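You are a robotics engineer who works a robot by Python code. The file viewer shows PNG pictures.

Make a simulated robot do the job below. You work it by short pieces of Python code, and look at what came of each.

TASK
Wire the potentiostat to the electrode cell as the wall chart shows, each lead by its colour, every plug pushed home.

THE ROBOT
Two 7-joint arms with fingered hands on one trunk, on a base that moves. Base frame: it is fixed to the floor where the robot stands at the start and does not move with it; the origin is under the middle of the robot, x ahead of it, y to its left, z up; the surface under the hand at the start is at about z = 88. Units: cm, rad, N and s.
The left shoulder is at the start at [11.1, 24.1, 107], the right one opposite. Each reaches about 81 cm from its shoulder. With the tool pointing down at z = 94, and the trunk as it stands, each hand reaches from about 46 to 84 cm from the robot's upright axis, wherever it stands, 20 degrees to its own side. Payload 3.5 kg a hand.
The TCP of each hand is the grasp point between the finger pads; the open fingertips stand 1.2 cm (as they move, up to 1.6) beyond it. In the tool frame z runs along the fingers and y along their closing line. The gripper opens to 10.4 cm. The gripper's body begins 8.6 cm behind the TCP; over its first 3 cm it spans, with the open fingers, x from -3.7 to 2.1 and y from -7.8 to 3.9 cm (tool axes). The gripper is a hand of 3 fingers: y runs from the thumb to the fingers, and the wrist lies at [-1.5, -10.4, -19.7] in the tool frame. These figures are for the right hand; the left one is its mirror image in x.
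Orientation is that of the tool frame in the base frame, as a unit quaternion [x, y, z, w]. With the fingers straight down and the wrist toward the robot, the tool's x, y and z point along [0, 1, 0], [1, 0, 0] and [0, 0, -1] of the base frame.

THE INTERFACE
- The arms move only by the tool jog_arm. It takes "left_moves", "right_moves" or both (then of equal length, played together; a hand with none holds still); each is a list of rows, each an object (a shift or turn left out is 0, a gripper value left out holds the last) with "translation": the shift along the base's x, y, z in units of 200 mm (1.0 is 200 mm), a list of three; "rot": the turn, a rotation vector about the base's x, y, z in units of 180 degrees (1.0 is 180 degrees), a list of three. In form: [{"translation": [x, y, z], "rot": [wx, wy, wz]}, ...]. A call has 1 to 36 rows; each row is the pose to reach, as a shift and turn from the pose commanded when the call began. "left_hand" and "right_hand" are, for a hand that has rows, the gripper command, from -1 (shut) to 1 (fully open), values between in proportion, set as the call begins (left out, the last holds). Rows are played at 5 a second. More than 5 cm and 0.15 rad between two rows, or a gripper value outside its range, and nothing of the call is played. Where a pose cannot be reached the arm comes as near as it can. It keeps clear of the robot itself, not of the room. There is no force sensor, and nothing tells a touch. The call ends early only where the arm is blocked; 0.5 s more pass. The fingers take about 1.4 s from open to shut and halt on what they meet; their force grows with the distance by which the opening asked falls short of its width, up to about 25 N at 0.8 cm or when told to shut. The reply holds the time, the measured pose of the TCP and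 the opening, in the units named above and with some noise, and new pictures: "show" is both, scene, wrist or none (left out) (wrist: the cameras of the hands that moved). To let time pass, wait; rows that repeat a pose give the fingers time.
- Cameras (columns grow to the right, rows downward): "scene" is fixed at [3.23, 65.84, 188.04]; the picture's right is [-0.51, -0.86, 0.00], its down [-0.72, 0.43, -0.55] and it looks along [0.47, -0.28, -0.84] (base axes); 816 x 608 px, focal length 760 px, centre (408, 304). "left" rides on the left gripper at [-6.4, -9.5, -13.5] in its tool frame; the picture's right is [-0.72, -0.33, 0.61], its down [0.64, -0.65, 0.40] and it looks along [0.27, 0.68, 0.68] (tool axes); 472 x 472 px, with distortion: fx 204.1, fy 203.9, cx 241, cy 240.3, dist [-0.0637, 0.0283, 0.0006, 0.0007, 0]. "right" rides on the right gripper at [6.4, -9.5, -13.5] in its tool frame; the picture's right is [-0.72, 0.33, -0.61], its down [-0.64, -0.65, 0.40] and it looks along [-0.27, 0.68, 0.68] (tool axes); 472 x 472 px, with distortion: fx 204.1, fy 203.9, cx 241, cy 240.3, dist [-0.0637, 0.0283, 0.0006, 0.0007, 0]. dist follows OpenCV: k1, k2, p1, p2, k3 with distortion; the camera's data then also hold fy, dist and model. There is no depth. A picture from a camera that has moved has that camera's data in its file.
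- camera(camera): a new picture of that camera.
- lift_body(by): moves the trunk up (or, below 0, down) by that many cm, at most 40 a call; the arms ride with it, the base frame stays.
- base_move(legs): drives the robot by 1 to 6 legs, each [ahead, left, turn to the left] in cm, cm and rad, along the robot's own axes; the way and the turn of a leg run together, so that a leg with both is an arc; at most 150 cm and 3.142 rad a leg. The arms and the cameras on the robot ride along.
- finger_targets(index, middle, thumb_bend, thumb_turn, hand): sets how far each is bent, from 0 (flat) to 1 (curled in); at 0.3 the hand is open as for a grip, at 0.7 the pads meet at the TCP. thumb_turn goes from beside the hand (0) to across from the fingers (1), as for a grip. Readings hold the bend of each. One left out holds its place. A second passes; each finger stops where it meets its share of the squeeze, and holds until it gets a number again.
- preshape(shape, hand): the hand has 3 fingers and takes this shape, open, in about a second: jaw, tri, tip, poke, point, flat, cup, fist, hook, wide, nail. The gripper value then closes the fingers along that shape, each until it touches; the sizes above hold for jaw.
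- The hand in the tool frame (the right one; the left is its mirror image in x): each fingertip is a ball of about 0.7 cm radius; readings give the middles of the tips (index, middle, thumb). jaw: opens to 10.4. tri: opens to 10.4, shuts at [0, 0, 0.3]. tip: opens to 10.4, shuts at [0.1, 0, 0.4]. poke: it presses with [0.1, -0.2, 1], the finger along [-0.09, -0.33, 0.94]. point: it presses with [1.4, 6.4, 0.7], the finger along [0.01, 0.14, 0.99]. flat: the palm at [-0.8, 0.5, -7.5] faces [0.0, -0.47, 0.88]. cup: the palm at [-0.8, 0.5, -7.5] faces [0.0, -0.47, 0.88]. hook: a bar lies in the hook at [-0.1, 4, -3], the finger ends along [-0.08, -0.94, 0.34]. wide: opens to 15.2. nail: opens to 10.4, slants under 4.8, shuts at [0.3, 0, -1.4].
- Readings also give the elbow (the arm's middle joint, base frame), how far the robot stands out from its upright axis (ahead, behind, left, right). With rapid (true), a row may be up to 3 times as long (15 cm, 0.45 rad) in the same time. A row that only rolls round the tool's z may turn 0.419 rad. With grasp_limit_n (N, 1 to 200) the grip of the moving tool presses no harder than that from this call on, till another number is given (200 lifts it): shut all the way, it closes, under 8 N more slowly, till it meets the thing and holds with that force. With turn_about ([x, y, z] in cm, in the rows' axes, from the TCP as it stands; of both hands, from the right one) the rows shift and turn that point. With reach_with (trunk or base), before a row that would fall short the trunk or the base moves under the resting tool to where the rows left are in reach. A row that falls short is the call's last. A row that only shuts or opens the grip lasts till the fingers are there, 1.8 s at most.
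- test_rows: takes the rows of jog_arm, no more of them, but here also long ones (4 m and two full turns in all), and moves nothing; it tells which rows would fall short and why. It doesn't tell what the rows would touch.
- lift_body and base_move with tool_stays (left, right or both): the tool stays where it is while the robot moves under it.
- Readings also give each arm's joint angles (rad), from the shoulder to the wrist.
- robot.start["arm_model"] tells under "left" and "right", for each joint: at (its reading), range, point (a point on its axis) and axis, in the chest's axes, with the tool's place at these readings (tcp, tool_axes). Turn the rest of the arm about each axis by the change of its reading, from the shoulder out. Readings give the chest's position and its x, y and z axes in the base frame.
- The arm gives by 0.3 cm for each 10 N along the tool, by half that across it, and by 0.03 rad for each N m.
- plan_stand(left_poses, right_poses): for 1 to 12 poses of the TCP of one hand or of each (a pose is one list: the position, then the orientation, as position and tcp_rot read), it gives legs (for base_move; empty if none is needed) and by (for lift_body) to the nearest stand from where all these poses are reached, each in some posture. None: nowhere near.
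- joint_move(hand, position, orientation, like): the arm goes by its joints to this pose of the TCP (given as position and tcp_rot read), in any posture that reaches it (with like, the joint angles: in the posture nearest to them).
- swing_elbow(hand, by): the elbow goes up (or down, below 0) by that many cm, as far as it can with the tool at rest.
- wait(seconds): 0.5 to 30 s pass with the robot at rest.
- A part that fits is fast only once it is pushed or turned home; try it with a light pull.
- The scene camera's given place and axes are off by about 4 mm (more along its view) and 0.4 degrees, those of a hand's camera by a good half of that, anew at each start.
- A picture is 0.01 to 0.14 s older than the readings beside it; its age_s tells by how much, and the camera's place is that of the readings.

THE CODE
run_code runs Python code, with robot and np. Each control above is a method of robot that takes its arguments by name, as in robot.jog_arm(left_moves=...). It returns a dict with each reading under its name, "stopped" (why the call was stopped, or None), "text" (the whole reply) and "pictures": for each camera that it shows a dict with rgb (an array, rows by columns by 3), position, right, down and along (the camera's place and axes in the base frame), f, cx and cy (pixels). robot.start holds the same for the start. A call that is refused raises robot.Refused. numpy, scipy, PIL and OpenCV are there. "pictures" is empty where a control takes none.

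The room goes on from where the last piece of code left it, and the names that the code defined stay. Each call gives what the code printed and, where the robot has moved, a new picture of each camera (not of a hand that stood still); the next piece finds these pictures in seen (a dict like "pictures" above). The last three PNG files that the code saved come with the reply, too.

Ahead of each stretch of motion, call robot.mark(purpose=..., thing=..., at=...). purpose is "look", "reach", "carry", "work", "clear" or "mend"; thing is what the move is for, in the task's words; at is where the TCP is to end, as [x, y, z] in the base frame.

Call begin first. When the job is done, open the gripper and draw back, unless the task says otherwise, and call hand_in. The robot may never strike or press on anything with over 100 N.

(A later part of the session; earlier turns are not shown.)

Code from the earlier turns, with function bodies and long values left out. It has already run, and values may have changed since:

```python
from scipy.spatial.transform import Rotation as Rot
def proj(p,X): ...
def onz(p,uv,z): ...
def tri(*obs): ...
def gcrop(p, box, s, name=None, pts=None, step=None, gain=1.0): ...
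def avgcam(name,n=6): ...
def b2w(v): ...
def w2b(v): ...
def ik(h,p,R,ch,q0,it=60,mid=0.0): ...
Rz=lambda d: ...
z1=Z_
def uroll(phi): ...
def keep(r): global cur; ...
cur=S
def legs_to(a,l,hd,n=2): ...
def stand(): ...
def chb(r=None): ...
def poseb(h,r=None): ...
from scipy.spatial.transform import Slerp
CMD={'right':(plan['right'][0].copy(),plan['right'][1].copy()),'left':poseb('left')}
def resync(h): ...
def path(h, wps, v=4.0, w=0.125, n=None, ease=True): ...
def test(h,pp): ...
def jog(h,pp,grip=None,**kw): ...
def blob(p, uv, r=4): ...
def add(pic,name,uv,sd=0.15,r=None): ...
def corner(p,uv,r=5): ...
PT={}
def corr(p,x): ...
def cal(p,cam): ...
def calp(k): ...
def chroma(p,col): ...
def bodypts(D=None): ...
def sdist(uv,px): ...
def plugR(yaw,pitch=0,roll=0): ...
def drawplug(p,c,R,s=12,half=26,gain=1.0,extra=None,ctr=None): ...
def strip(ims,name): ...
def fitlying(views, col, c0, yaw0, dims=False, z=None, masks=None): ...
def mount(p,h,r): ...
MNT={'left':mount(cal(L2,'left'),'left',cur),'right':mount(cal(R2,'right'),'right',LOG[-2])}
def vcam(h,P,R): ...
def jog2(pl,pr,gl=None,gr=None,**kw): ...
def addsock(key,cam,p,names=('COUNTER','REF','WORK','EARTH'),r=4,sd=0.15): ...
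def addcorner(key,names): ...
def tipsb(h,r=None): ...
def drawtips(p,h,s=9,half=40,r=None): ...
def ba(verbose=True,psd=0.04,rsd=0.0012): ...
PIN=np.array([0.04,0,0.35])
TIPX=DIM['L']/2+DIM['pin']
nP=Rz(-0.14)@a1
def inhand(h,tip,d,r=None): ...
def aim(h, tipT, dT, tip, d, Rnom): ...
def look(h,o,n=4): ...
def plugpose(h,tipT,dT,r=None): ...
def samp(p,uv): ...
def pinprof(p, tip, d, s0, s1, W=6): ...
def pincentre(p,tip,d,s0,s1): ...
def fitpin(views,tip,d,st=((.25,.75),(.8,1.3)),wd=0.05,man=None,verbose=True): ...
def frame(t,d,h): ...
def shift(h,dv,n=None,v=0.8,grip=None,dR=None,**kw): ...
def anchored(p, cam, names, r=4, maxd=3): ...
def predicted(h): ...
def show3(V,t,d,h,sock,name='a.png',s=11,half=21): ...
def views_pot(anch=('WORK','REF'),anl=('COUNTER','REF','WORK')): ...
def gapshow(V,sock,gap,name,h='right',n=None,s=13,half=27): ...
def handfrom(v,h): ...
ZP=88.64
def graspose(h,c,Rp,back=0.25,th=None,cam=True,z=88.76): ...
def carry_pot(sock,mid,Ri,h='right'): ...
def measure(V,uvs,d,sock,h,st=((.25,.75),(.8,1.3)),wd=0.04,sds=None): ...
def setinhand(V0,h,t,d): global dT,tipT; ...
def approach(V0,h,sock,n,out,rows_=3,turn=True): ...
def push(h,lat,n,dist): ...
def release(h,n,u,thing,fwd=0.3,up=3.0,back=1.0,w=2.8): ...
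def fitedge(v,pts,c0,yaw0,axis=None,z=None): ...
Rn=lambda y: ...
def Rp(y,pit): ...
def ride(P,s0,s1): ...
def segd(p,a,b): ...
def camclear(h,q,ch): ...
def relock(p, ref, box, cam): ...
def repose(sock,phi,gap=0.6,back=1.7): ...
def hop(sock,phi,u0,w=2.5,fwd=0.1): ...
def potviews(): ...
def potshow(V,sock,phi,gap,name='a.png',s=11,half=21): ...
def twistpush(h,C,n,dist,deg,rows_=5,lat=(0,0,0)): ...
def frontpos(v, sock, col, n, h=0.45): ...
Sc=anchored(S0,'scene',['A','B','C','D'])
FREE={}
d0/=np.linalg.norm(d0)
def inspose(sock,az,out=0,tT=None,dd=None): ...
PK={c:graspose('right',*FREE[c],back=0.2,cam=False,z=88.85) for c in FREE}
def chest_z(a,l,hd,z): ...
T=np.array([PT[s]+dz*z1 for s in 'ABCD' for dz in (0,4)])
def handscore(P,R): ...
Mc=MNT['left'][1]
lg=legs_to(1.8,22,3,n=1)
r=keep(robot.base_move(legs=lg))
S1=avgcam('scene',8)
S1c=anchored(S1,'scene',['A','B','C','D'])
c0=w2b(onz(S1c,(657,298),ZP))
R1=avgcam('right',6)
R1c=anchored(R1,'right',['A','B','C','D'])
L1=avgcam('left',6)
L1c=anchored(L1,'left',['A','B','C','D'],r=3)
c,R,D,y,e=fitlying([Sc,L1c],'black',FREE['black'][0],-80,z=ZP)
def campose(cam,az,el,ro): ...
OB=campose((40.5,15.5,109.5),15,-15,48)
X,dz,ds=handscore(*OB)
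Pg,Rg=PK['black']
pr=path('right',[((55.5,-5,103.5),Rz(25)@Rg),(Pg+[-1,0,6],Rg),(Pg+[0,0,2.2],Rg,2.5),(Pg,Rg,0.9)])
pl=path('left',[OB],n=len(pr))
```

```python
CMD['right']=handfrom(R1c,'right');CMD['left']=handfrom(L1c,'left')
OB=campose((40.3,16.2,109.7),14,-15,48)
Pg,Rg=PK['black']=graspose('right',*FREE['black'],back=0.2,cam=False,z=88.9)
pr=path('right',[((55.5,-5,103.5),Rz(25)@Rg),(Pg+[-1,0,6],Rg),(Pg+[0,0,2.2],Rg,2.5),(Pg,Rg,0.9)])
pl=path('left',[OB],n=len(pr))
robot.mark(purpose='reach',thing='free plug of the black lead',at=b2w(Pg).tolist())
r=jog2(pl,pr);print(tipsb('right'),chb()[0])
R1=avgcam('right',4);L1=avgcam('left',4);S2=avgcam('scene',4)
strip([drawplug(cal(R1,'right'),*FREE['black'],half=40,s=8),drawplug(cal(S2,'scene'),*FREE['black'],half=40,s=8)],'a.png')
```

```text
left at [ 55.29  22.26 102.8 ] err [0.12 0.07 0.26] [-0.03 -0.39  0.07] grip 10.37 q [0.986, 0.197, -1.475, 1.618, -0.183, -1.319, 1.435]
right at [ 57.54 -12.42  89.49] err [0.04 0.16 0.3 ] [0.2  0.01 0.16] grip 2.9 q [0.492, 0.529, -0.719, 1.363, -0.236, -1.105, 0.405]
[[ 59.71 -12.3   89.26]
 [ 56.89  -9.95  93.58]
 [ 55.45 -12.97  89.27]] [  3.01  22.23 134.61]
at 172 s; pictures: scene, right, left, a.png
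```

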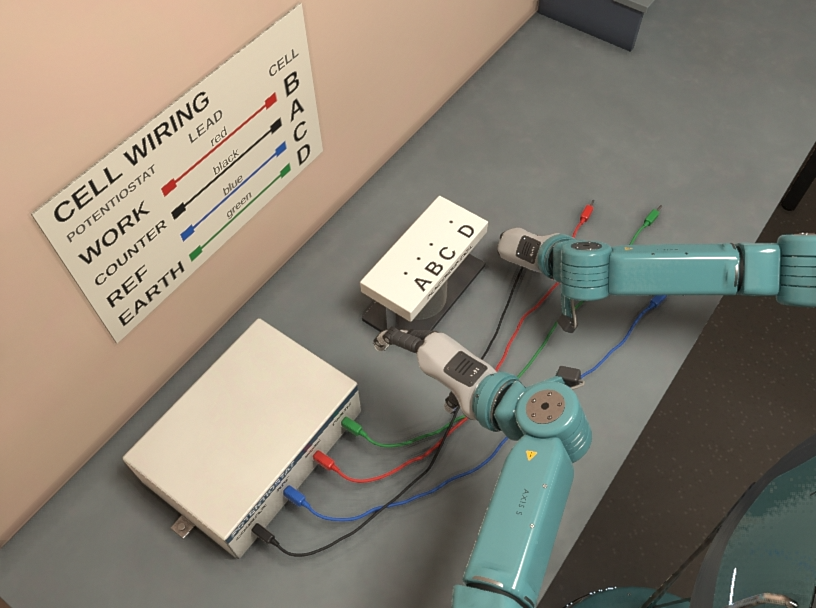

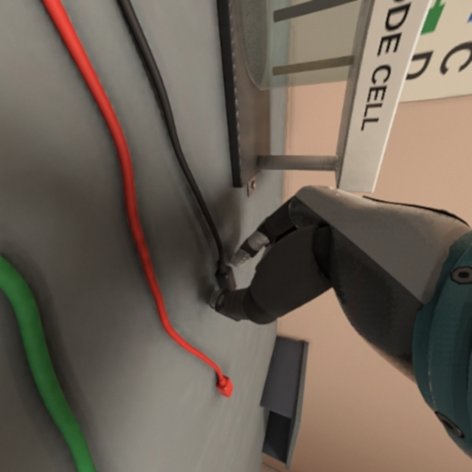

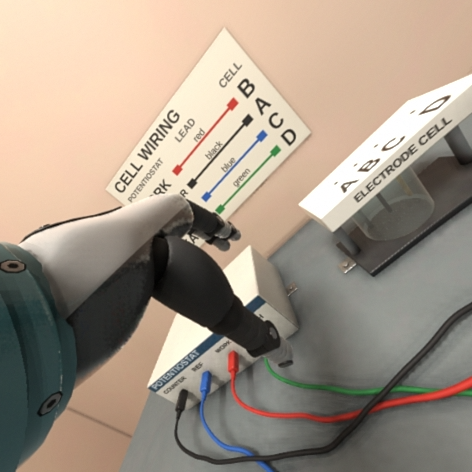

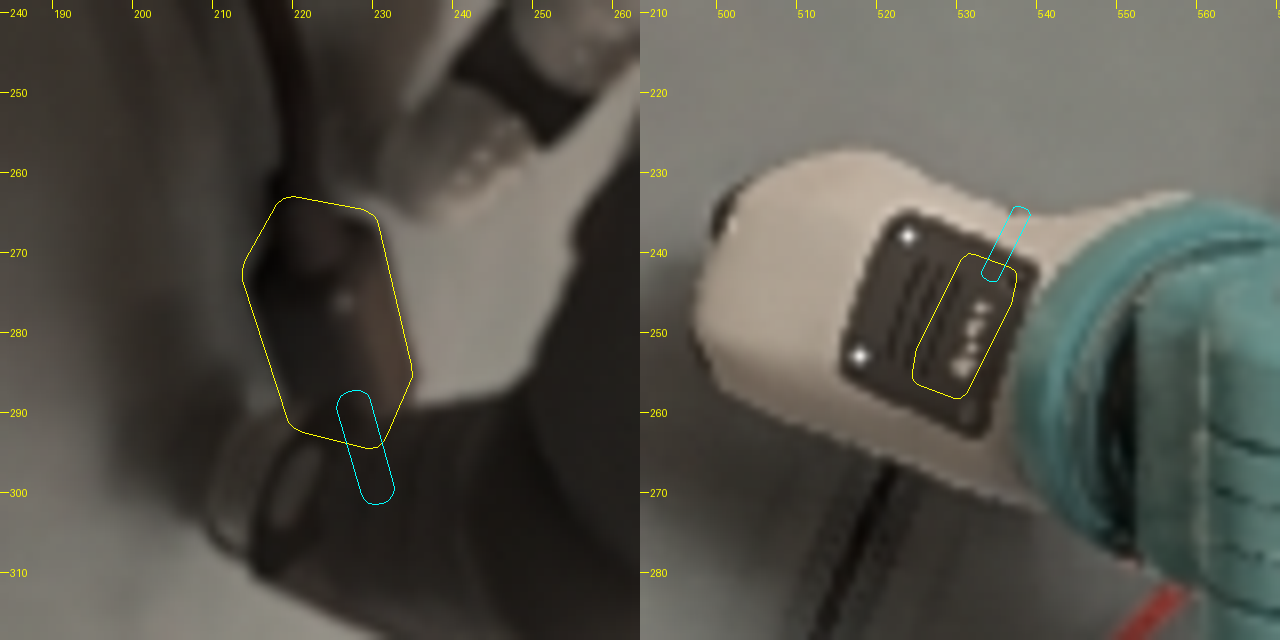

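```python
R1=avgcam('right',10);R1c=cal(R1,'right');Pm,Rm=handfrom(R1c,'right');print(Pm,Pm-Pg,R1['sd'],Pm+np.array(cur['right_fingertips'])@Rm.T)
c,R,D,y,e=fitlying([Sc],'black',FREE['black'][0],-80,z=ZP)
print('plug in tool',(c-Pm)@Rm,'tip',(c+TIPX*R[:,0]-Pm)@Rm,'PIN',PIN)
L1=avgcam('left',8);L1c=anchored(L1,'left',['A','B','C','D'],r=3)
gcrop(L1,(300,70,460,220),7,'a.png',pts=proj(L1c,b2w(np.array([PT[s] for s in 'ABCD']))))
```

```text
[ 57.48 -12.44  89.31] [-0.03  0.13  0.13] [0. 0. 0.] [[ 59.65 -12.33  89.08]
 [ 56.83  -9.97  93.39]
 [ 55.38 -13.    89.1 ]]
plug in tool [0.05 0.01 0.86] tip [-2.35 -0.02  3.02] PIN [0.04 0.   0.35]
left anchor [('A', [-0.6, 0.3]), ('B', [-0.7, 0.4]), ('C', [-0.8, 0.4]), ('D', [-1.0, 0.5])] res 0.3
at 172 s; pictures: a.png
```

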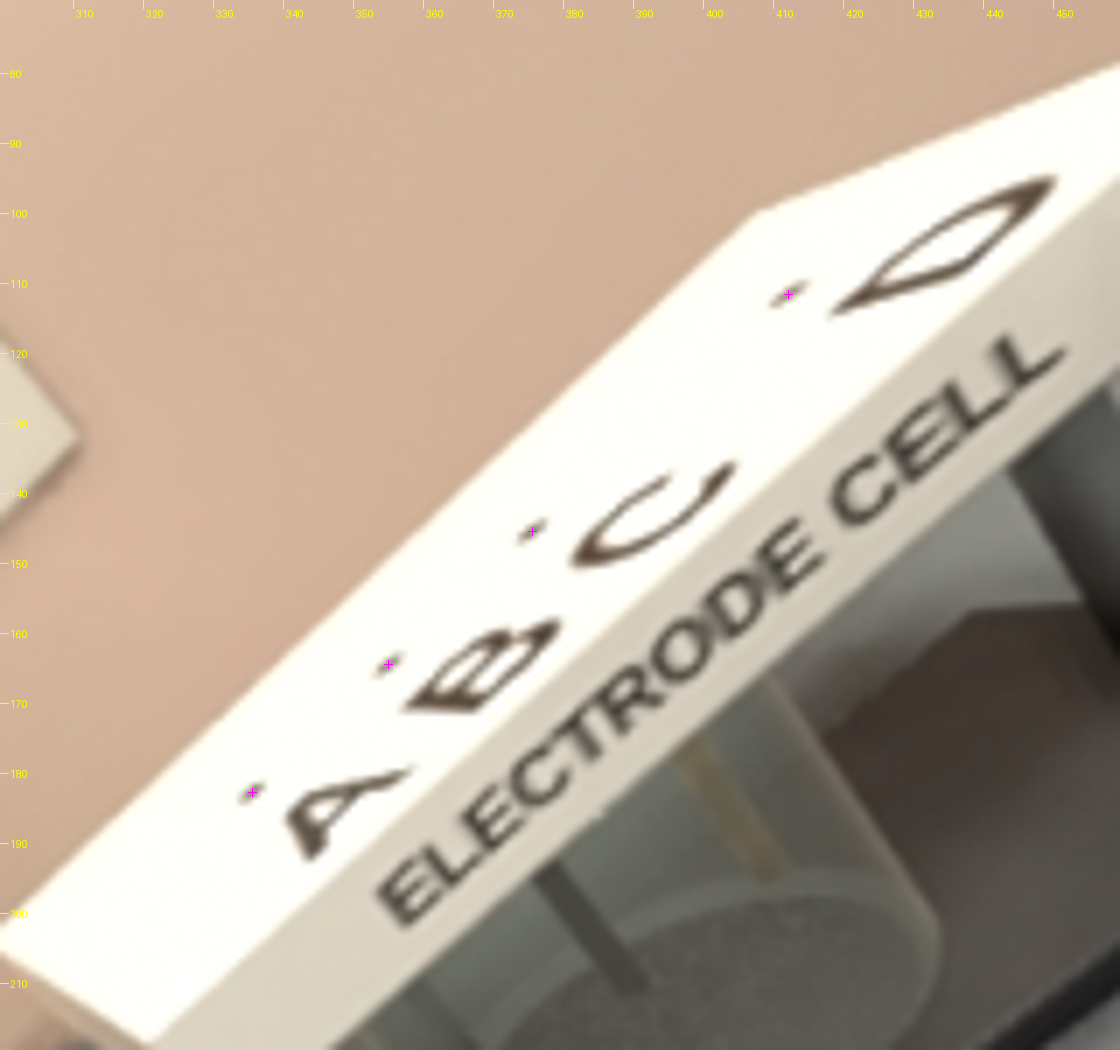

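```python
LREF=L1c
P,R=CMD['right'];P=P+np.array([0.03,-0.15,-0.22])
r=jog('right',[(P,R)]*4,grip=-1)
R1=avgcam('right',6);R1c=cal(R1,'right');Pm,Rm=handfrom(R1c,'right');print(Pm,Pm+np.array(cur['right_fingertips'])@Rm.T)
c,Rp=FREE['black'];setinhand(R1c,'right',c+TIPX*Rp[:,0],Rp[:,0])
strip([drawplug(R1c,*FREE['black'],half=40,s=8,gain=1.5)],'a.png')
```

```text
right t 173.6 at [ 57.42 -12.62  89.23] err [-0.11  0.11  0.26] rot err deg [0.13 0.1  0.12] grip 0.98 q [0.489, 0.531, -0.717, 1.36, -0.236, -1.1, 0.407] elbow [ 20.69 -14.84 111.03]
[ 57.32 -12.6   89.11] [[ 58.27 -12.64  88.73]
 [ 56.55 -10.11  93.36]
 [ 56.07 -12.98  88.99]]
in hand [-2.4   0.18  2.78] [-0.74 -0.    0.67]
at 174 s; pictures: scene, right, a.png
```

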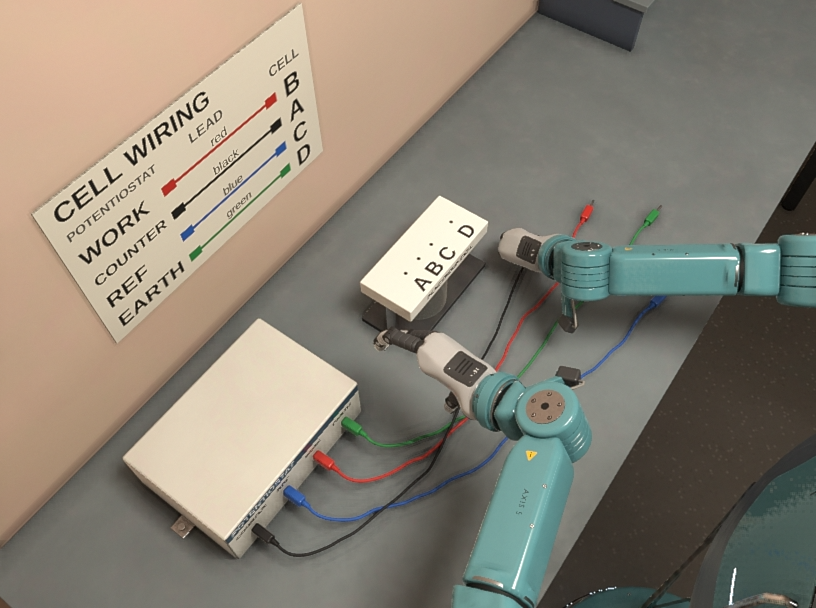

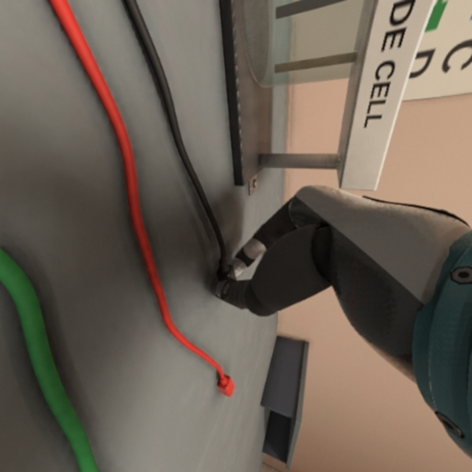

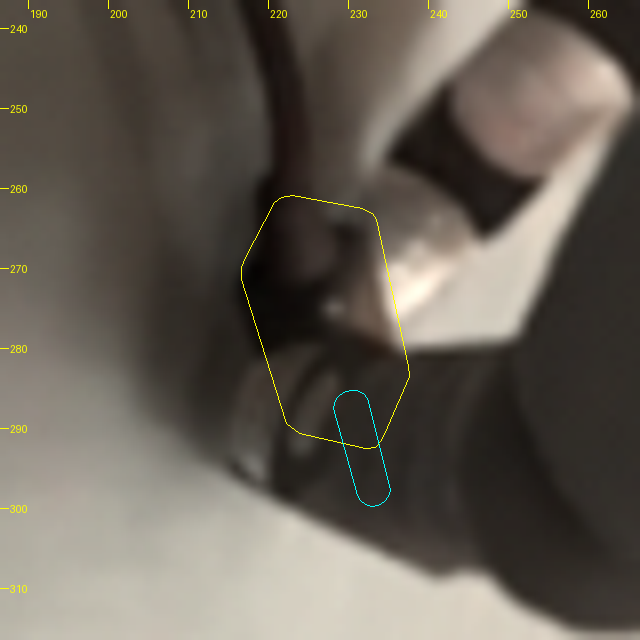

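```python
tipT=np.array([-2.4,-0.08,2.75]);dT=d0.copy()
def carry(sock,out=2.0,az=82,mid=None):
    P0,R0_=CMD['right'];P1,R1_=inspose(sock,az,out,tipT,dT);sl=Slerp([0,1],Rot.from_matrix([R0_,R1_]));S=lambda s:sl(s).as_matrix()
    m=np.array([min(58.5,P0[0]+.55*(P1[0]-P0[0])),P0[1]+.5*(P1[1]-P0[1]),103.5]) if mid is None else np.array(mid)
    wp=[(P0+[0,0,1.6],R0_,.9),(P0+[0,0,0]+(m-P0)*[.2,.2,.45],S(.15),2.5),(m,S(.55),3.2),(P1+[-1.5,-.8,1.6],S(.95),3.),(P1,R1_,1.2)]
    return path('right',wp),P1
pp,P1=carry('A');test('right',pp)
ch=chb();q=np.array(cur['right_joint angles'])
for P,R in pp:
    q,e,Pj=ik('right',P,R,ch,q,it=20);print((P+R@tipT).round(1),q.round(2),round(e,2),Pj[3].round(0),np.round(camclear('right',q,ch),1),(P+R@MNT['right'][0]).round(0))
```

```text
19 rows: every row is in reach
right fingertips at the last pose, as now bent (base frame): [[58.8, 35.3, 104.7], [58.9, 30.5, 107.4], [56.7, 34.5, 104.7]]
[ 58.1 -16.3  88.9] [ 0.49  0.53 -0.72  1.36 -0.24 -1.1   0.41] 0.0 [ 21. -15. 111.] [ 9.9 22.4] [46. -1. 95.]
[ 58.1 -16.3  89.6] [ 0.49  0.54 -0.71  1.38 -0.23 -1.12  0.4 ] 0.0 [ 21. -15. 111.] [ 9.9 22.4] [46. -1. 96.]
[ 58.  -16.2  90.6] [ 0.49  0.57 -0.69  1.43 -0.17 -1.14  0.38] 0.0 [ 21. -15. 112.] [ 9.9 22.4] [46. -1. 98.]
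[ 58.1 -15.4  92.3] [ 0.49  0.59 -0.64  1.51 -0.07 -1.17  0.36] 0.0 [ 21. -16. 112.] [ 9.9 22.4] [ 46.  -1. 101.]
[ 58.1 -14.2  94.1] [ 0.5   0.61 -0.59  1.58  0.04 -1.21  0.35] 0.0 [ 21. -17. 113.] [ 9.9 22.4] [ 47.  -0. 104.]
[ 58.2 -12.8  95.4] [ 0.51  0.61 -0.54  1.63  0.14 -1.24  0.35] 0.0 [ 21. -17. 113.] [ 9.9 22.4] [ 47.  -0. 107.]
[ 58.2 -11.3  96.8] [ 0.52  0.61 -0.49  1.66  0.24 -1.26  0.37] 0.0 [ 21. -17. 113.] [ 9.9 22.4] [ 47.   0. 109.]
[58.3 -9.4 98.1] [ 0.53  0.61 -0.44  1.69  0.33 -1.29  0.39] 0.0 [ 22. -17. 113.] [ 9.9 22.4] [ 47.   1. 112.]
[58.3 -7.4 99.2] [ 0.54  0.59 -0.39  1.7   0.41 -1.3   0.42] 0.0 [ 22. -17. 113.] [ 9.9 22.4] [ 48.   1. 114.]
[ 58.5  -5.4 100.1] [ 0.54  0.57 -0.34  1.71  0.48 -1.3   0.45] 0.0 [ 22. -16. 113.] [ 9.9 22.4] [ 48.   2. 116.]
[ 58.8  -3.3 100.7] [ 0.54  0.54 -0.3   1.7   0.54 -1.28  0.48] 0.0 [ 22. -15. 113.] [ 9.9 22.4] [ 49.   2. 117.]
[ 59.8  -0.8 101.3] [ 0.56  0.49 -0.27  1.65  0.59 -1.25  0.5 ] 0.0 [ 23. -14. 112.] [ 9.9 22.4] [ 50.   3. 119.]
[ 61.3   1.7 101.8] [ 0.6   0.44 -0.25  1.58  0.63 -1.21  0.52] 0.0 [ 24. -13. 112.] [ 9.9 22.4] [ 51.   3. 119.]
[ 62.9   4.  102.2] [ 0.63  0.38 -0.23  1.49  0.68 -1.16  0.52] 0.0 [ 25. -11. 113.] [ 9.9 22.4] [ 53.   4. 120.]
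[ 64.3   6.  102.5] [ 0.66  0.34 -0.21  1.41  0.73 -1.1   0.51] 0.0 [ 26. -10. 113.] [ 9.9 22.4] [ 54.   4. 120.]
[ 65.5   7.3 102.6] [ 0.67  0.3  -0.18  1.33  0.79 -1.05  0.49] 0.0 [ 26.  -9. 113.] [ 9.9 22.4] [ 55.   4. 120.]
[ 66.2   8.  102.5] [ 0.68  0.28 -0.16  1.27  0.82 -1.01  0.47] 0.0 [ 26.  -9. 113.] [ 9.9 22.4] [ 56.   4. 120.]
[ 66.7   8.4 101.8] [ 0.69  0.27 -0.16  1.22  0.85 -0.98  0.44] 0.0 [ 27.  -8. 113.] [ 9.9 22.4] [ 57.   4. 119.]
[ 67.2   8.6 101.1] [ 0.7   0.26 -0.15  1.16  0.88 -0.94  0.4 ] 0.0 [ 27.  -8. 113.] [ 9.9 22.4] [ 57.   3. 118.]
at 174 s; pictures: scene
```

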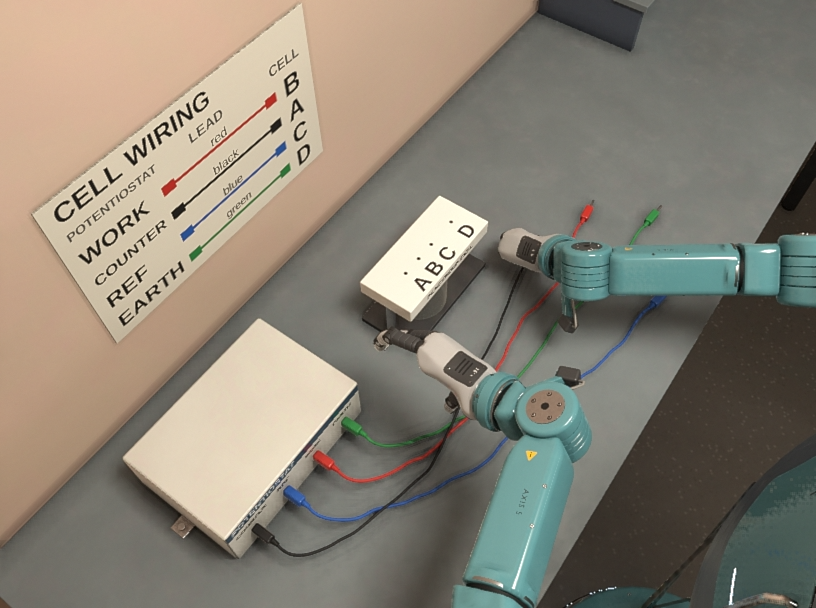

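```python
pp,P1=carry('A',mid=(56.8,-3,104))
robot.mark(purpose='carry',thing='black plug to cell socket A',at=b2w(P1).tolist())
r=jog('right',pp)
def views(anch,n=6,anchR=None):
    global Rr_,Lr_,Sr_
    Rr_=avgcam('right',n);Lr_=avgcam('left',n);Sr_=avgcam('scene',n)
    return [anchored(Rr_,'right',anch if anchR is None else anchR),anchored(Lr_,'left',anch,r=3),anchored(Sr_,'scene',anch)]
V=views(['A','B','C','D'])
t,d=predicted('right');print(t,d);show3(V,t,d,'right','A',s=10,half=30)
```

```text
right t 178.0 at [ 66.9    8.4  104.99] err [-0.28  0.26  0.31] rot err deg [ 0.16 -0.02 -0.22] grip 0.71 q [0.695, 0.26, -0.159, 1.192, 0.874, -0.948, 0.431] elbow [ 26.65  -7.85 112.69]
right anchor [('A', [0.2, 0.2]), ('C', [0.2, 0.4])] res 0.6
left anchor [('A', [-0.8, 0.2]), ('B', [-0.8, 0.4]), ('C', [-0.9, 0.5]), ('D', [-1.1, 0.6])] res 0.6
scene anchor [('A', [-0.0, 0.0]), ('B', [-0.0, -0.0]), ('C', [-1.4, 2.1]), ('D', [1.4, -1.3])] res 12.6
[ 66.89   8.89 101.37] [ 0.  0. -1.]
at 178 s; pictures: scene, right, a.png
```

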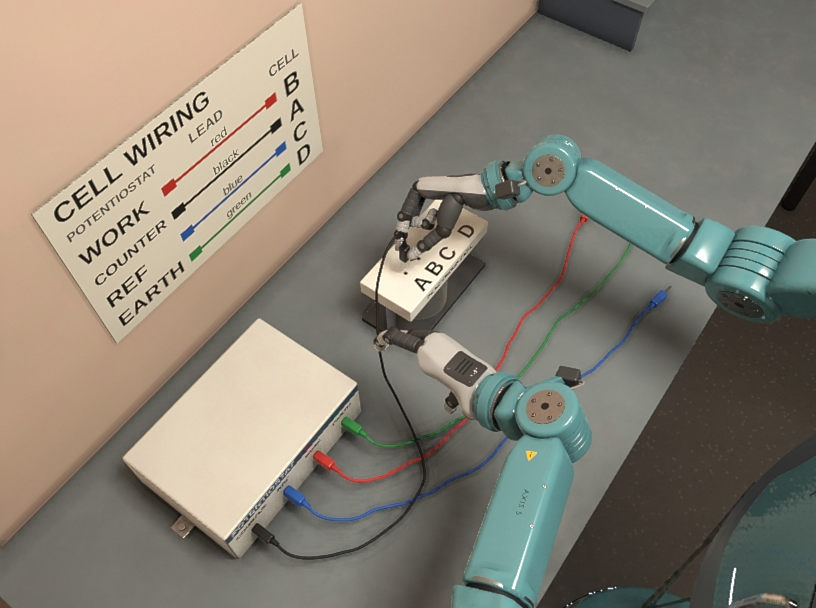

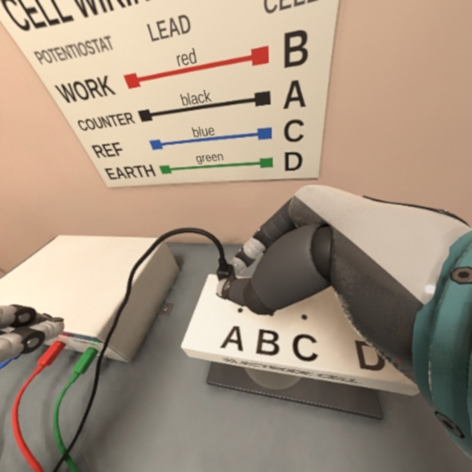

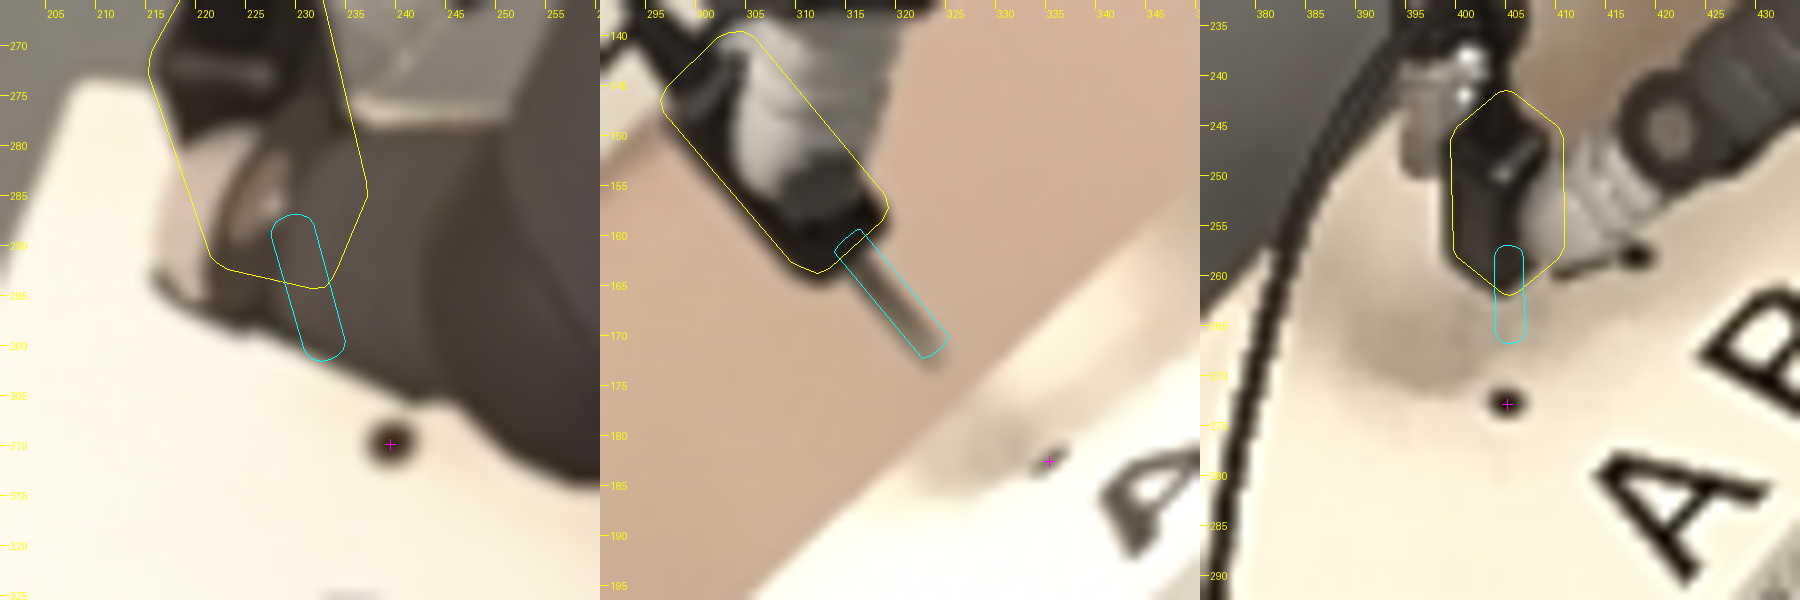

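```python
Sr_=avgcam('scene',14);V[2]=cal(Sr_,'scene')
def enh(v,box,s,lo,hi):
    a=np.clip((v['f32']-lo)/(hi-lo),0,1)*255;return gcrop(a.astype(np.uint8),box,s,step=5)
strip([enh(V[2],(388,235,422,280),20,120,240),enh(V[2],(388,235,422,280),20,0,110),enh(V[1],(295,140,340,185),20,0,220)],'a.png')
```

```text
at 178 s; pictures: none, as the robot has not moved
```

```python
strip([enh(V[2],(388,235,422,280),18,120,240),enh(V[2],(388,235,422,280),18,0,110),enh(V[1],(295,140,340,185),18,0,220)],'c.png')
import os;print(os.getcwd(),os.path.getsize('c.png'))
```

```text
/workdir/runs/start0 507734
at 178 s; pictures: none, as the robot has not moved
```

View /workdir/runs/start0/c.png

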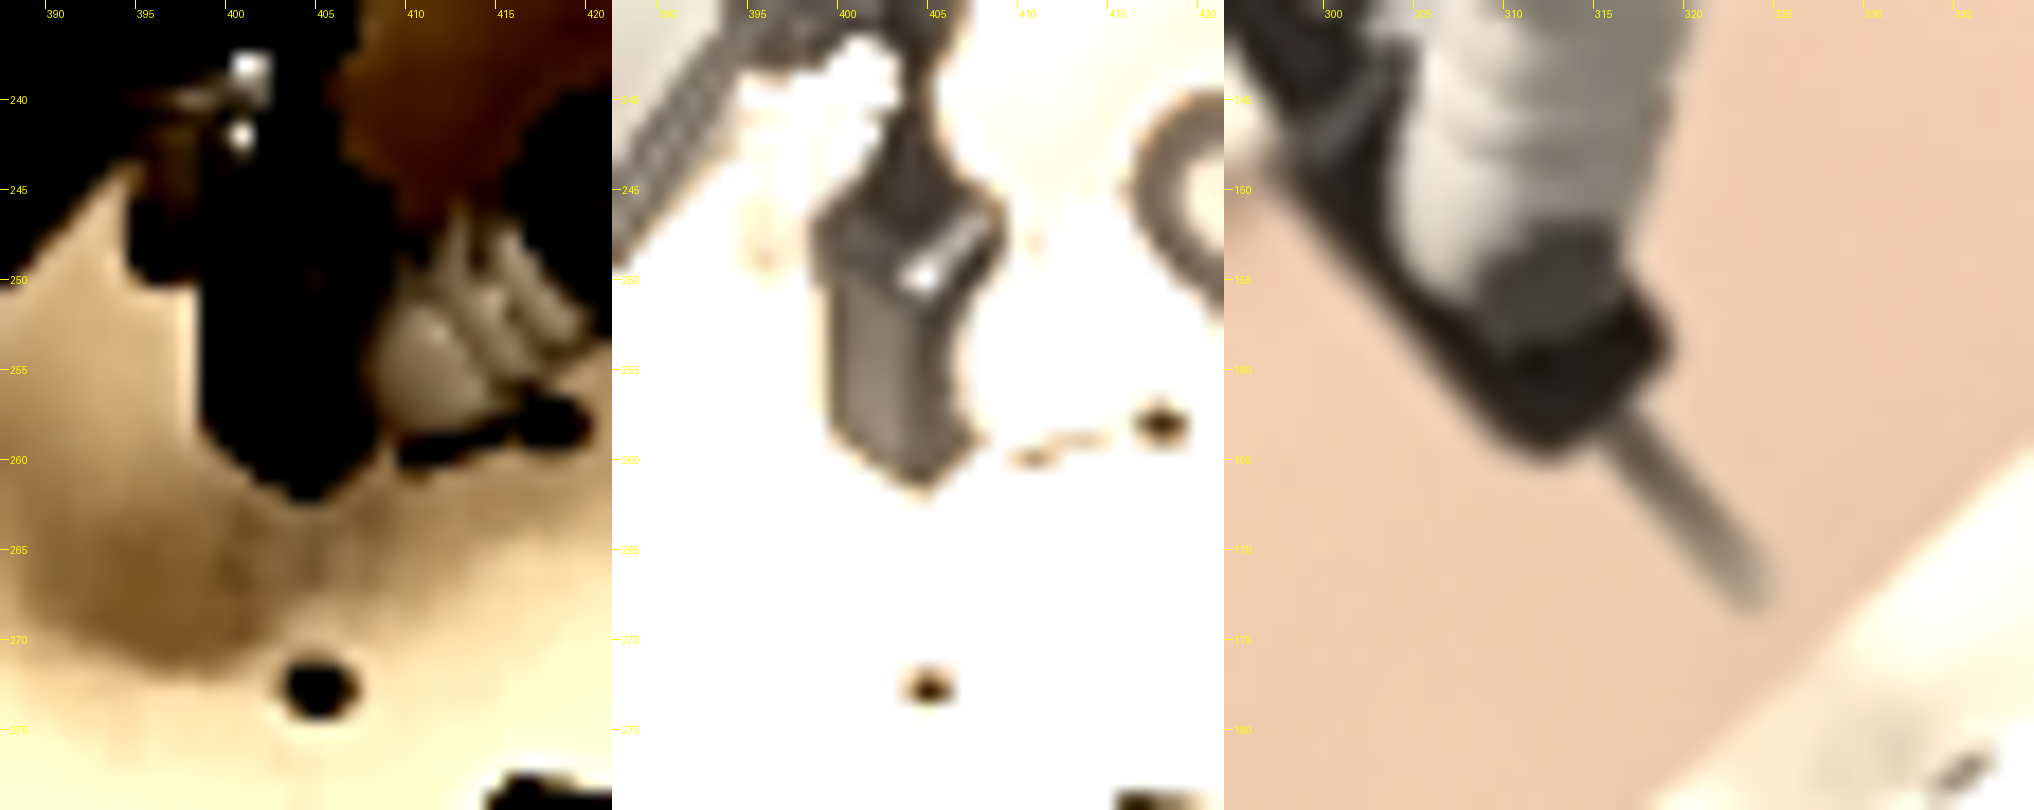

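```python
t0=w2b(tri((V[1],(323.6,172.3)),(V[2],(404.6,266.6)))[0]);print(t0)
t,d=t0,-z1
ST={0:((.25,.75),(.9,1.45)),1:((.15,.45),(.45,.8))}
for it in range(2): t,d=fitpin([V[1],V[2]],t,d,st=ST,wd=.04,man=[(0,np.array((323.8,172.4)),.6)],verbose=it==1)
print('to socket',PT['A']-t);setinhand(V[0],'right',t,d);show3(V,t,d,'right','A',s=11,half=27)
```

```text
[ 66.93   9.03 101.28]
 view 0 s 0.25 off 0.00 amp 63 res 2.7
 view 0 s 0.9 off 0.00 amp 75 res 3.4
 view 1 s 0.15 off 0.00 amp 13 res 1.0
 view 1 s 0.45 off 0.05 amp 16 res 1.3
tip [ 66.98   8.97 101.25] dir [ 0.    0.01 -1.  ] res [ 0.04  0.01  0.1  -0.11]
to socket [ 0.19 -0.34 -2.19]
in hand [-2.36 -0.06  2.68] [-0.75  0.    0.66]
at 178 s; pictures: a.png
```

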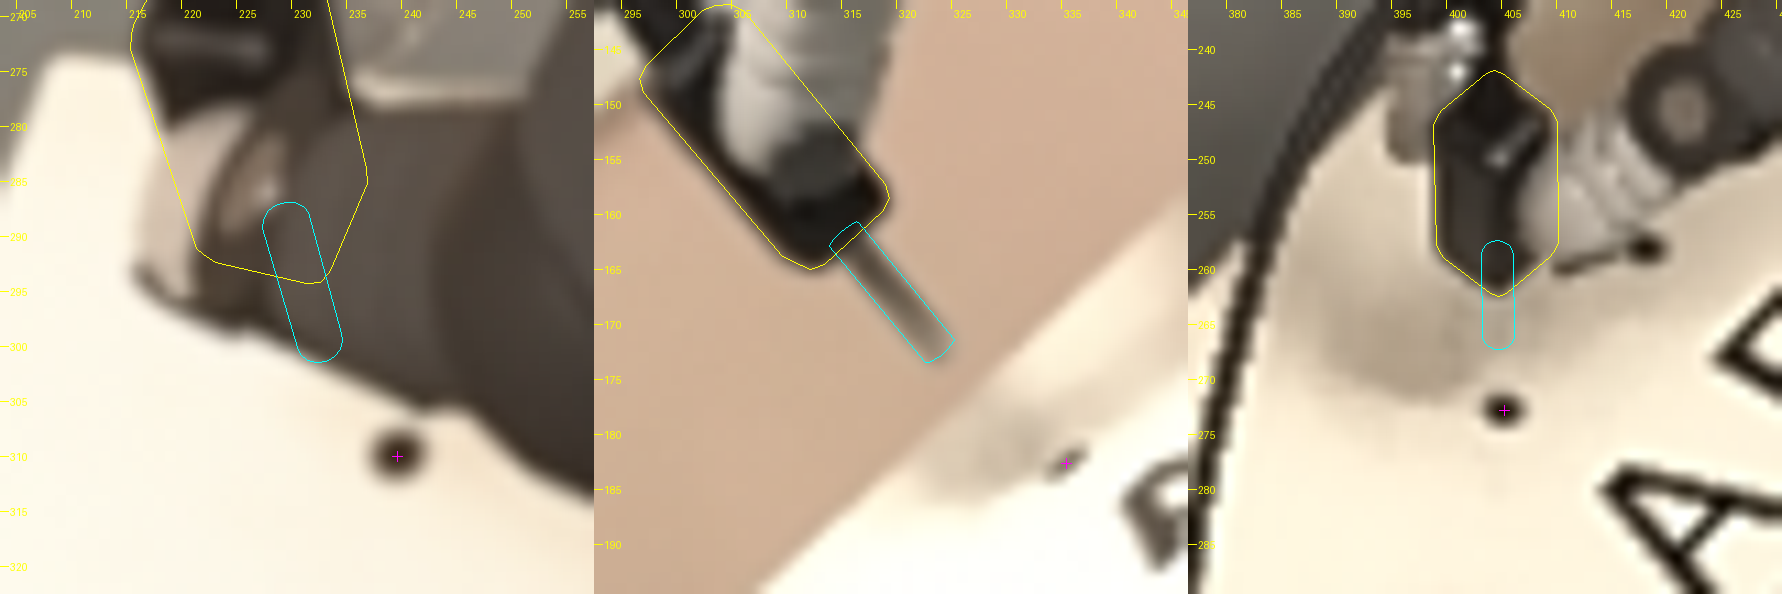

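```python
nC=-z1
robot.mark(purpose='carry',thing='black plug to cell socket A',at=b2w(CMD['right'][0]+[.19,-.34,-1.85]).tolist())
r=approach(V[0],'right','A',nC,0.35,rows_=3)
def views(anch,anchR,n=6):
    global Rr_,Lr_,Sr_
    Rr_=avgcam('right',n);Lr_=avgcam('left',n);Sr_=avgcam('scene',2*n)
    return [anchored(Rr_,'right',anchR),anchored(Lr_,'left',anch,r=3),cal(Sr_,'scene')]
V=views(['B','C','D'],['C'])
P,R=handfrom(V[0],'right');t,d=P+R@tipT,R@dT;print('pred',t,PT['A']-t)
for it in range(2): t,d=fitpin([V[1],V[2]],t,d,st={0:((.35,.8),(.9,1.45)),1:((.55,.7),(.7,.85))},wd=.02,verbose=it==1)
print('to socket',PT['A']-t);show3(V,t,d,'right','A',s=11,half=27)
```

```text
move [ 0.19 -0.32 -1.83] [-0.38  0.02  0.  ]
right t 179.5 at [ 67.22   8.01 103.16] err [-0.15  0.18  0.31] rot err deg [ 0.12 -0.31  0.24] grip 0.7 q [0.7, 0.257, -0.159, 1.115, 0.913, -0.906, 0.351] elbow [ 26.67  -7.74 112.75]
right anchor [('C', [-0.7, 1.9])] res 0.7
left anchor [('B', [-0.8, 0.5]), ('C', [-0.9, 0.5]), ('D', [-1.1, 0.6])] res 0.7
pred [67.25  8.51 99.57] [-0.09  0.11 -0.51]
 view 0 s 0.35 off 0.00 amp 22 res 1.6
 view 0 s 0.9 off 0.00 amp 55 res 3.0
 view 1 s 0.55 off -0.10 amp 10 res 1.7
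 view 1 s 0.7 off -0.05 amp 11 res 2.2
tip [67.2   8.53 99.57] dir [ 0.01 -0.   -1.  ] res [-0.   -0.    0.06 -0.06]
to socket [-0.03  0.09 -0.51]
at 180 s; pictures: scene, right, a.png
```

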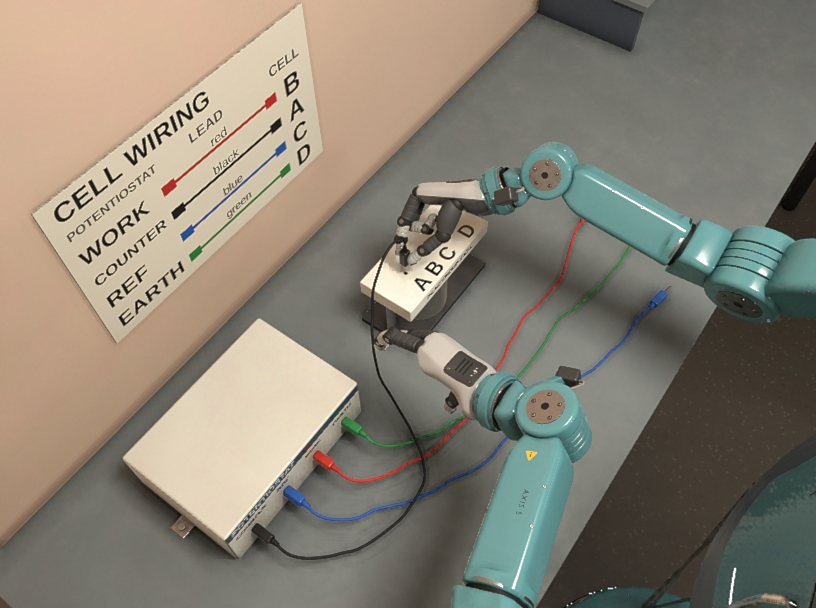

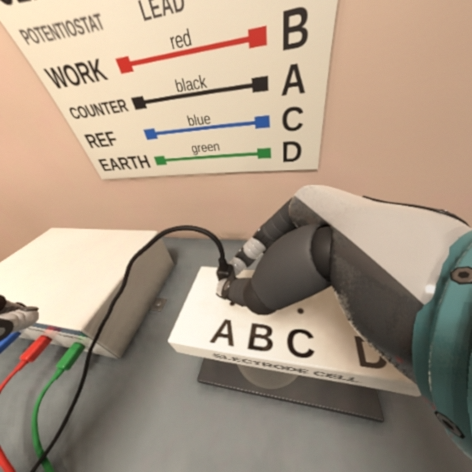

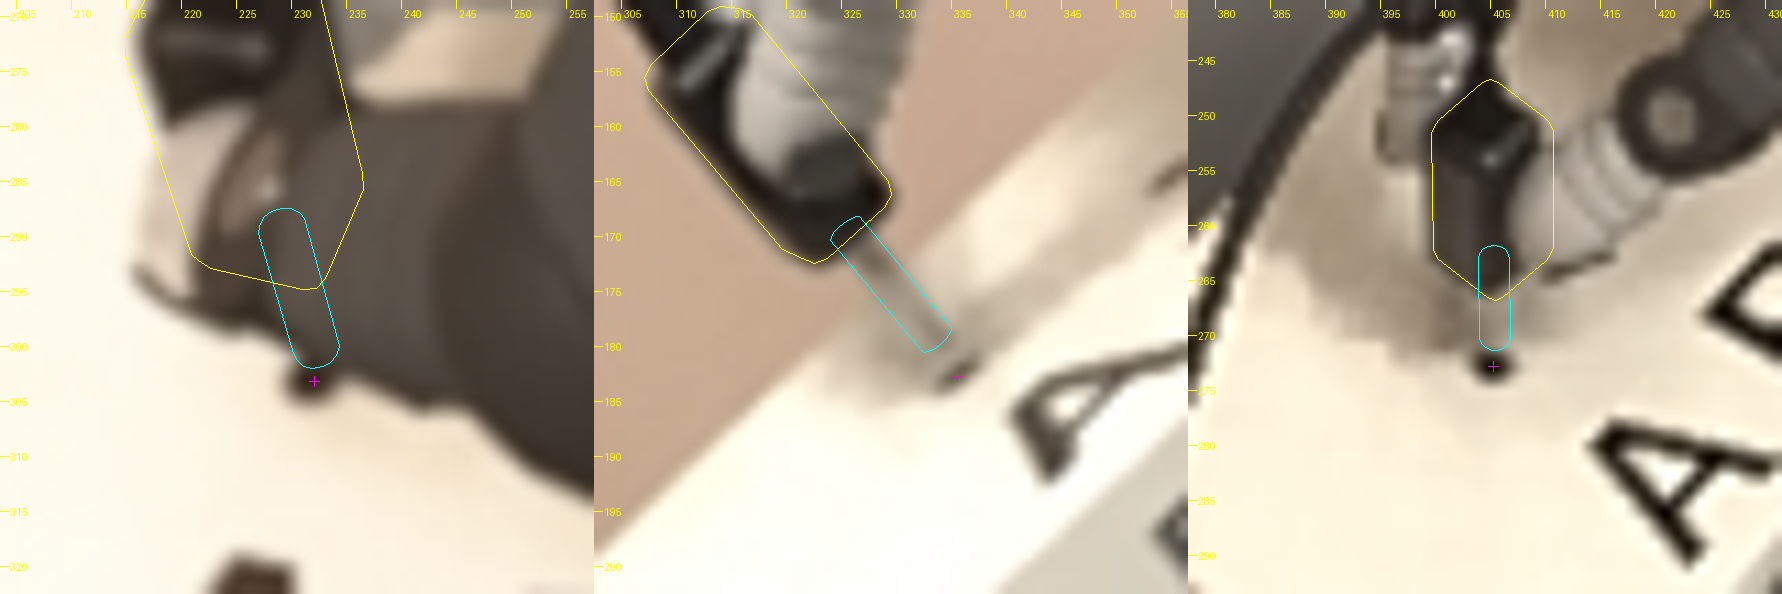

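```python
robot.mark(purpose='work',thing='black plug into cell socket A',at=b2w(CMD['right'][0]+2.25*nC).tolist())
z_before=handfrom(V[0],'right')[0];cmd_before=CMD['right'][0].copy()
r=push('right',(-.02,.08,0),nC,1.55)
V=views(['B','C','D'],[]);P,R=handfrom(V[0],'right');print('moved',P-z_before,'gap pred',(P+R@tipT)[2]-PT['A'][2]+1.78)
gapshow(V,'A',0.68,'a.png',n=nC,s=11)
```

```text
right t 180.9 at [ 67.49   7.95 102.55] err [0.14 0.05 1.25] rot err deg [ 0.38 -0.99  0.15] grip 0.71 q [0.705, 0.248, -0.155, 1.073, 0.934, -0.876, 0.311] elbow [ 27.01  -7.39 113.17]
time_s: 180.9
left_position: [41.42, 42.66, 102.75]
left_tcp_rot: [0.552, 0.796, 0.214, 0.13]
left_grip_width: 10.37
left_shape: jaw
left_bend: [0.3, 0.3, 0.3, 0.97]
left_fingertips: [[-0.55, 5.68, 0.34], [1.14, 5.93, 0.48], [-0.11, -5.9, 0.17]]
left_joint angles: [0.986, 0.197, -1.475, 1.62, -0.182, -1.321, 1.435]
left_elbow: [4.98, 57.67, 117.01]
right_position: [58.57, 34.46, 102.55]
right_tcp_rot: [0.546, 0.729, 0.255, -0.325]
right_grip_width: 0.71
right_shape: tip
right_bend: [0.67, 1.0, 0.66, 1.0]
right_fingertips: [[0.07, 1.01, 0.26], [-0.85, -0.19, -5.91], [0.33, -1.09, 0.21]]
right_joint angles: [0.705, 0.248, -0.155, 1.073, 0.934, -0.876, 0.311]
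right_elbow: [27.7, 4.11, 113.17]
right joints allow a turn about the tool's z of: [1.396, -0.698]
trunk travel left (down, up): [-43.8, 31.6]
robot x, y, heading: [-7.38, 20.84, 0.474]
stands out: [68.5, 24.0, 32.8, 37.2]
chest position: [-6.43, 21.47, 134.44]
chest axes: [[0.8896, 0.4548, -0.0424], [-0.4552, 0.8904, -0.0002], [0.0377, 0.0195, 0.9991]]
no anchor right
left anchor [('B', [0.7, -0.2]), ('C', [0.8, -0.5]), ('D', [0.8, -0.5])] res 0.8
moved [ 0.18 -0.06 -0.51] gap pred 1.7794075311523574
at 181 s; pictures: scene, right, a.png
```

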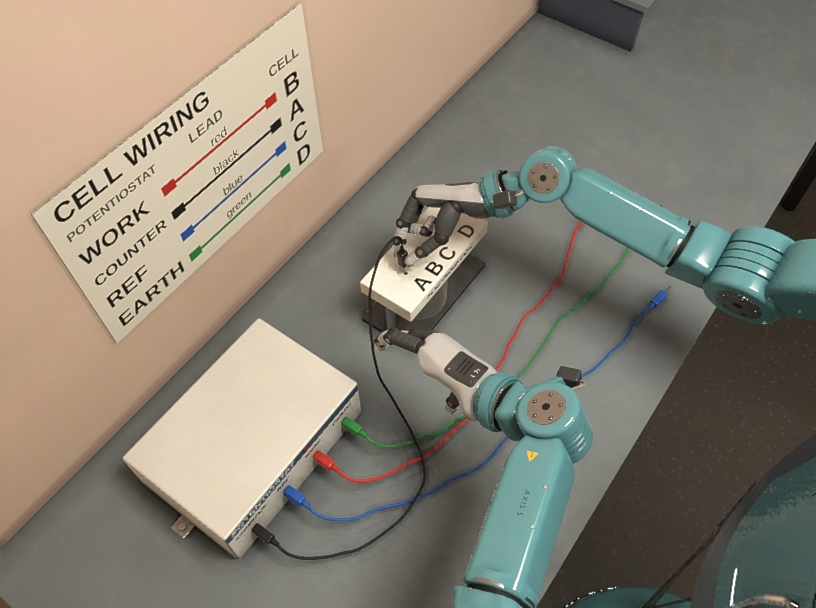

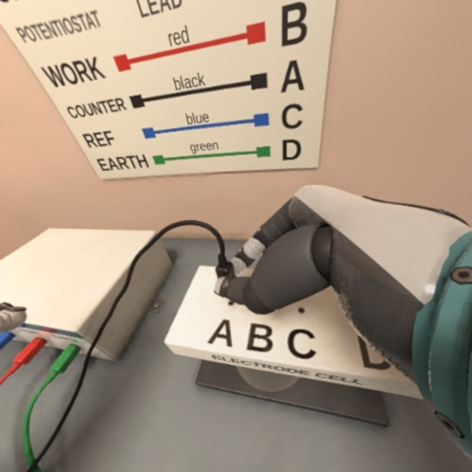

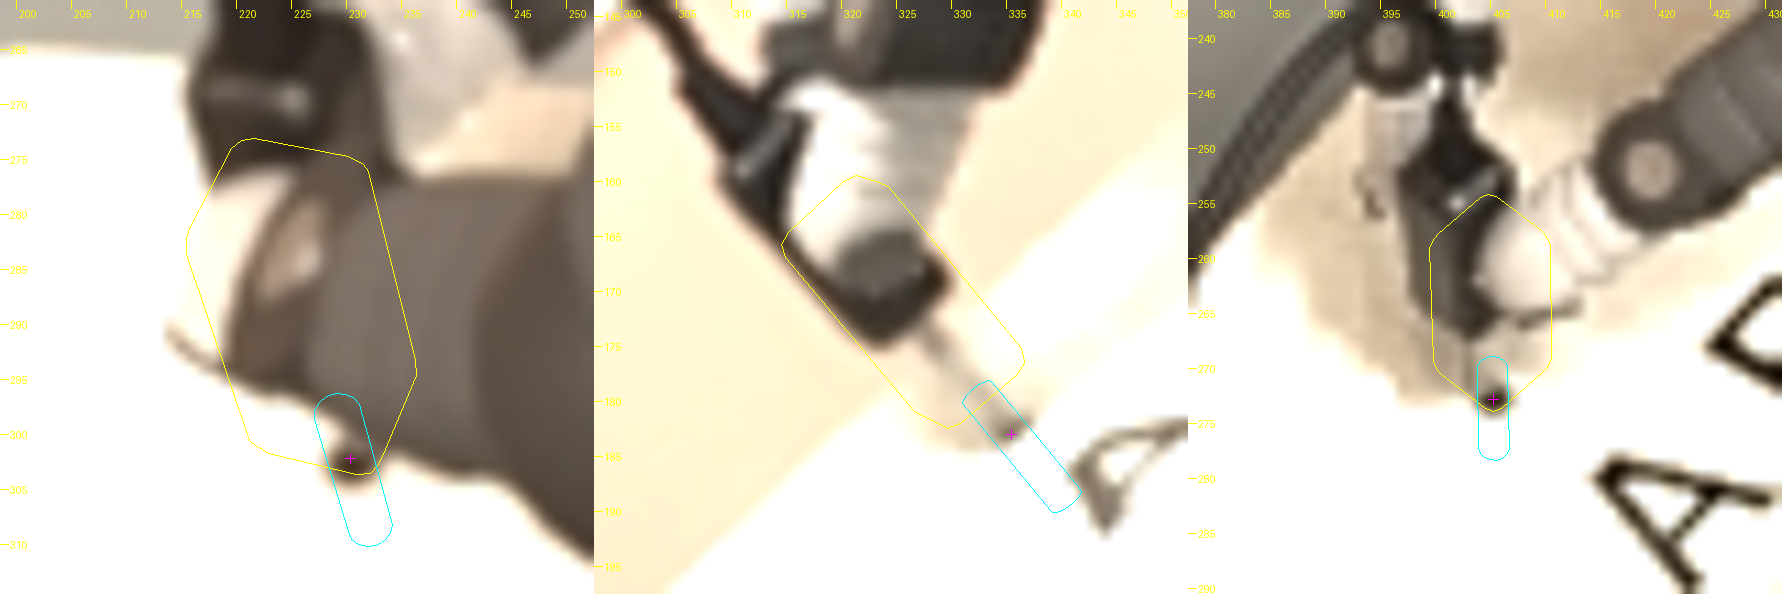

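```python
V=views(['B','C','D'],['C'],n=10)
strip([enh(V[2],(394,255,416,282),26,60,240),enh(V[1],(320,166,346,193),26,40,255),enh(V[0],(220,290,242,317),26,20,255)],'a.png')
print([proj(v,b2w(PT['A'])) for v in V])
for v in V: print([ (proj(v,b2w(PT['A']+.1*e))-proj(v,b2w(PT['A']))).round(2) for e in np.eye(3)])
```

```text
right anchor [('C', [0.9, 0.9])] res 0.3
left anchor [('B', [0.7, -0.2]), ('C', [0.8, -0.5]), ('D', [0.8, -0.5])] res 0.8
[array([231.06, 302.96]), array([335.46, 183.  ]), array([405.23, 272.82])]
[array([ 0.24, -0.91]), array([-1.01, -0.11]), array([-0.17, -0.59])]
[array([-0.35, -0.06]), array([-0.6 ,  0.56]), array([-0.46, -0.55])]
[array([-0.57, -0.33]), array([-0.41,  0.47]), array([-0.01, -0.4 ])]
at 181 s; pictures: a.png
```

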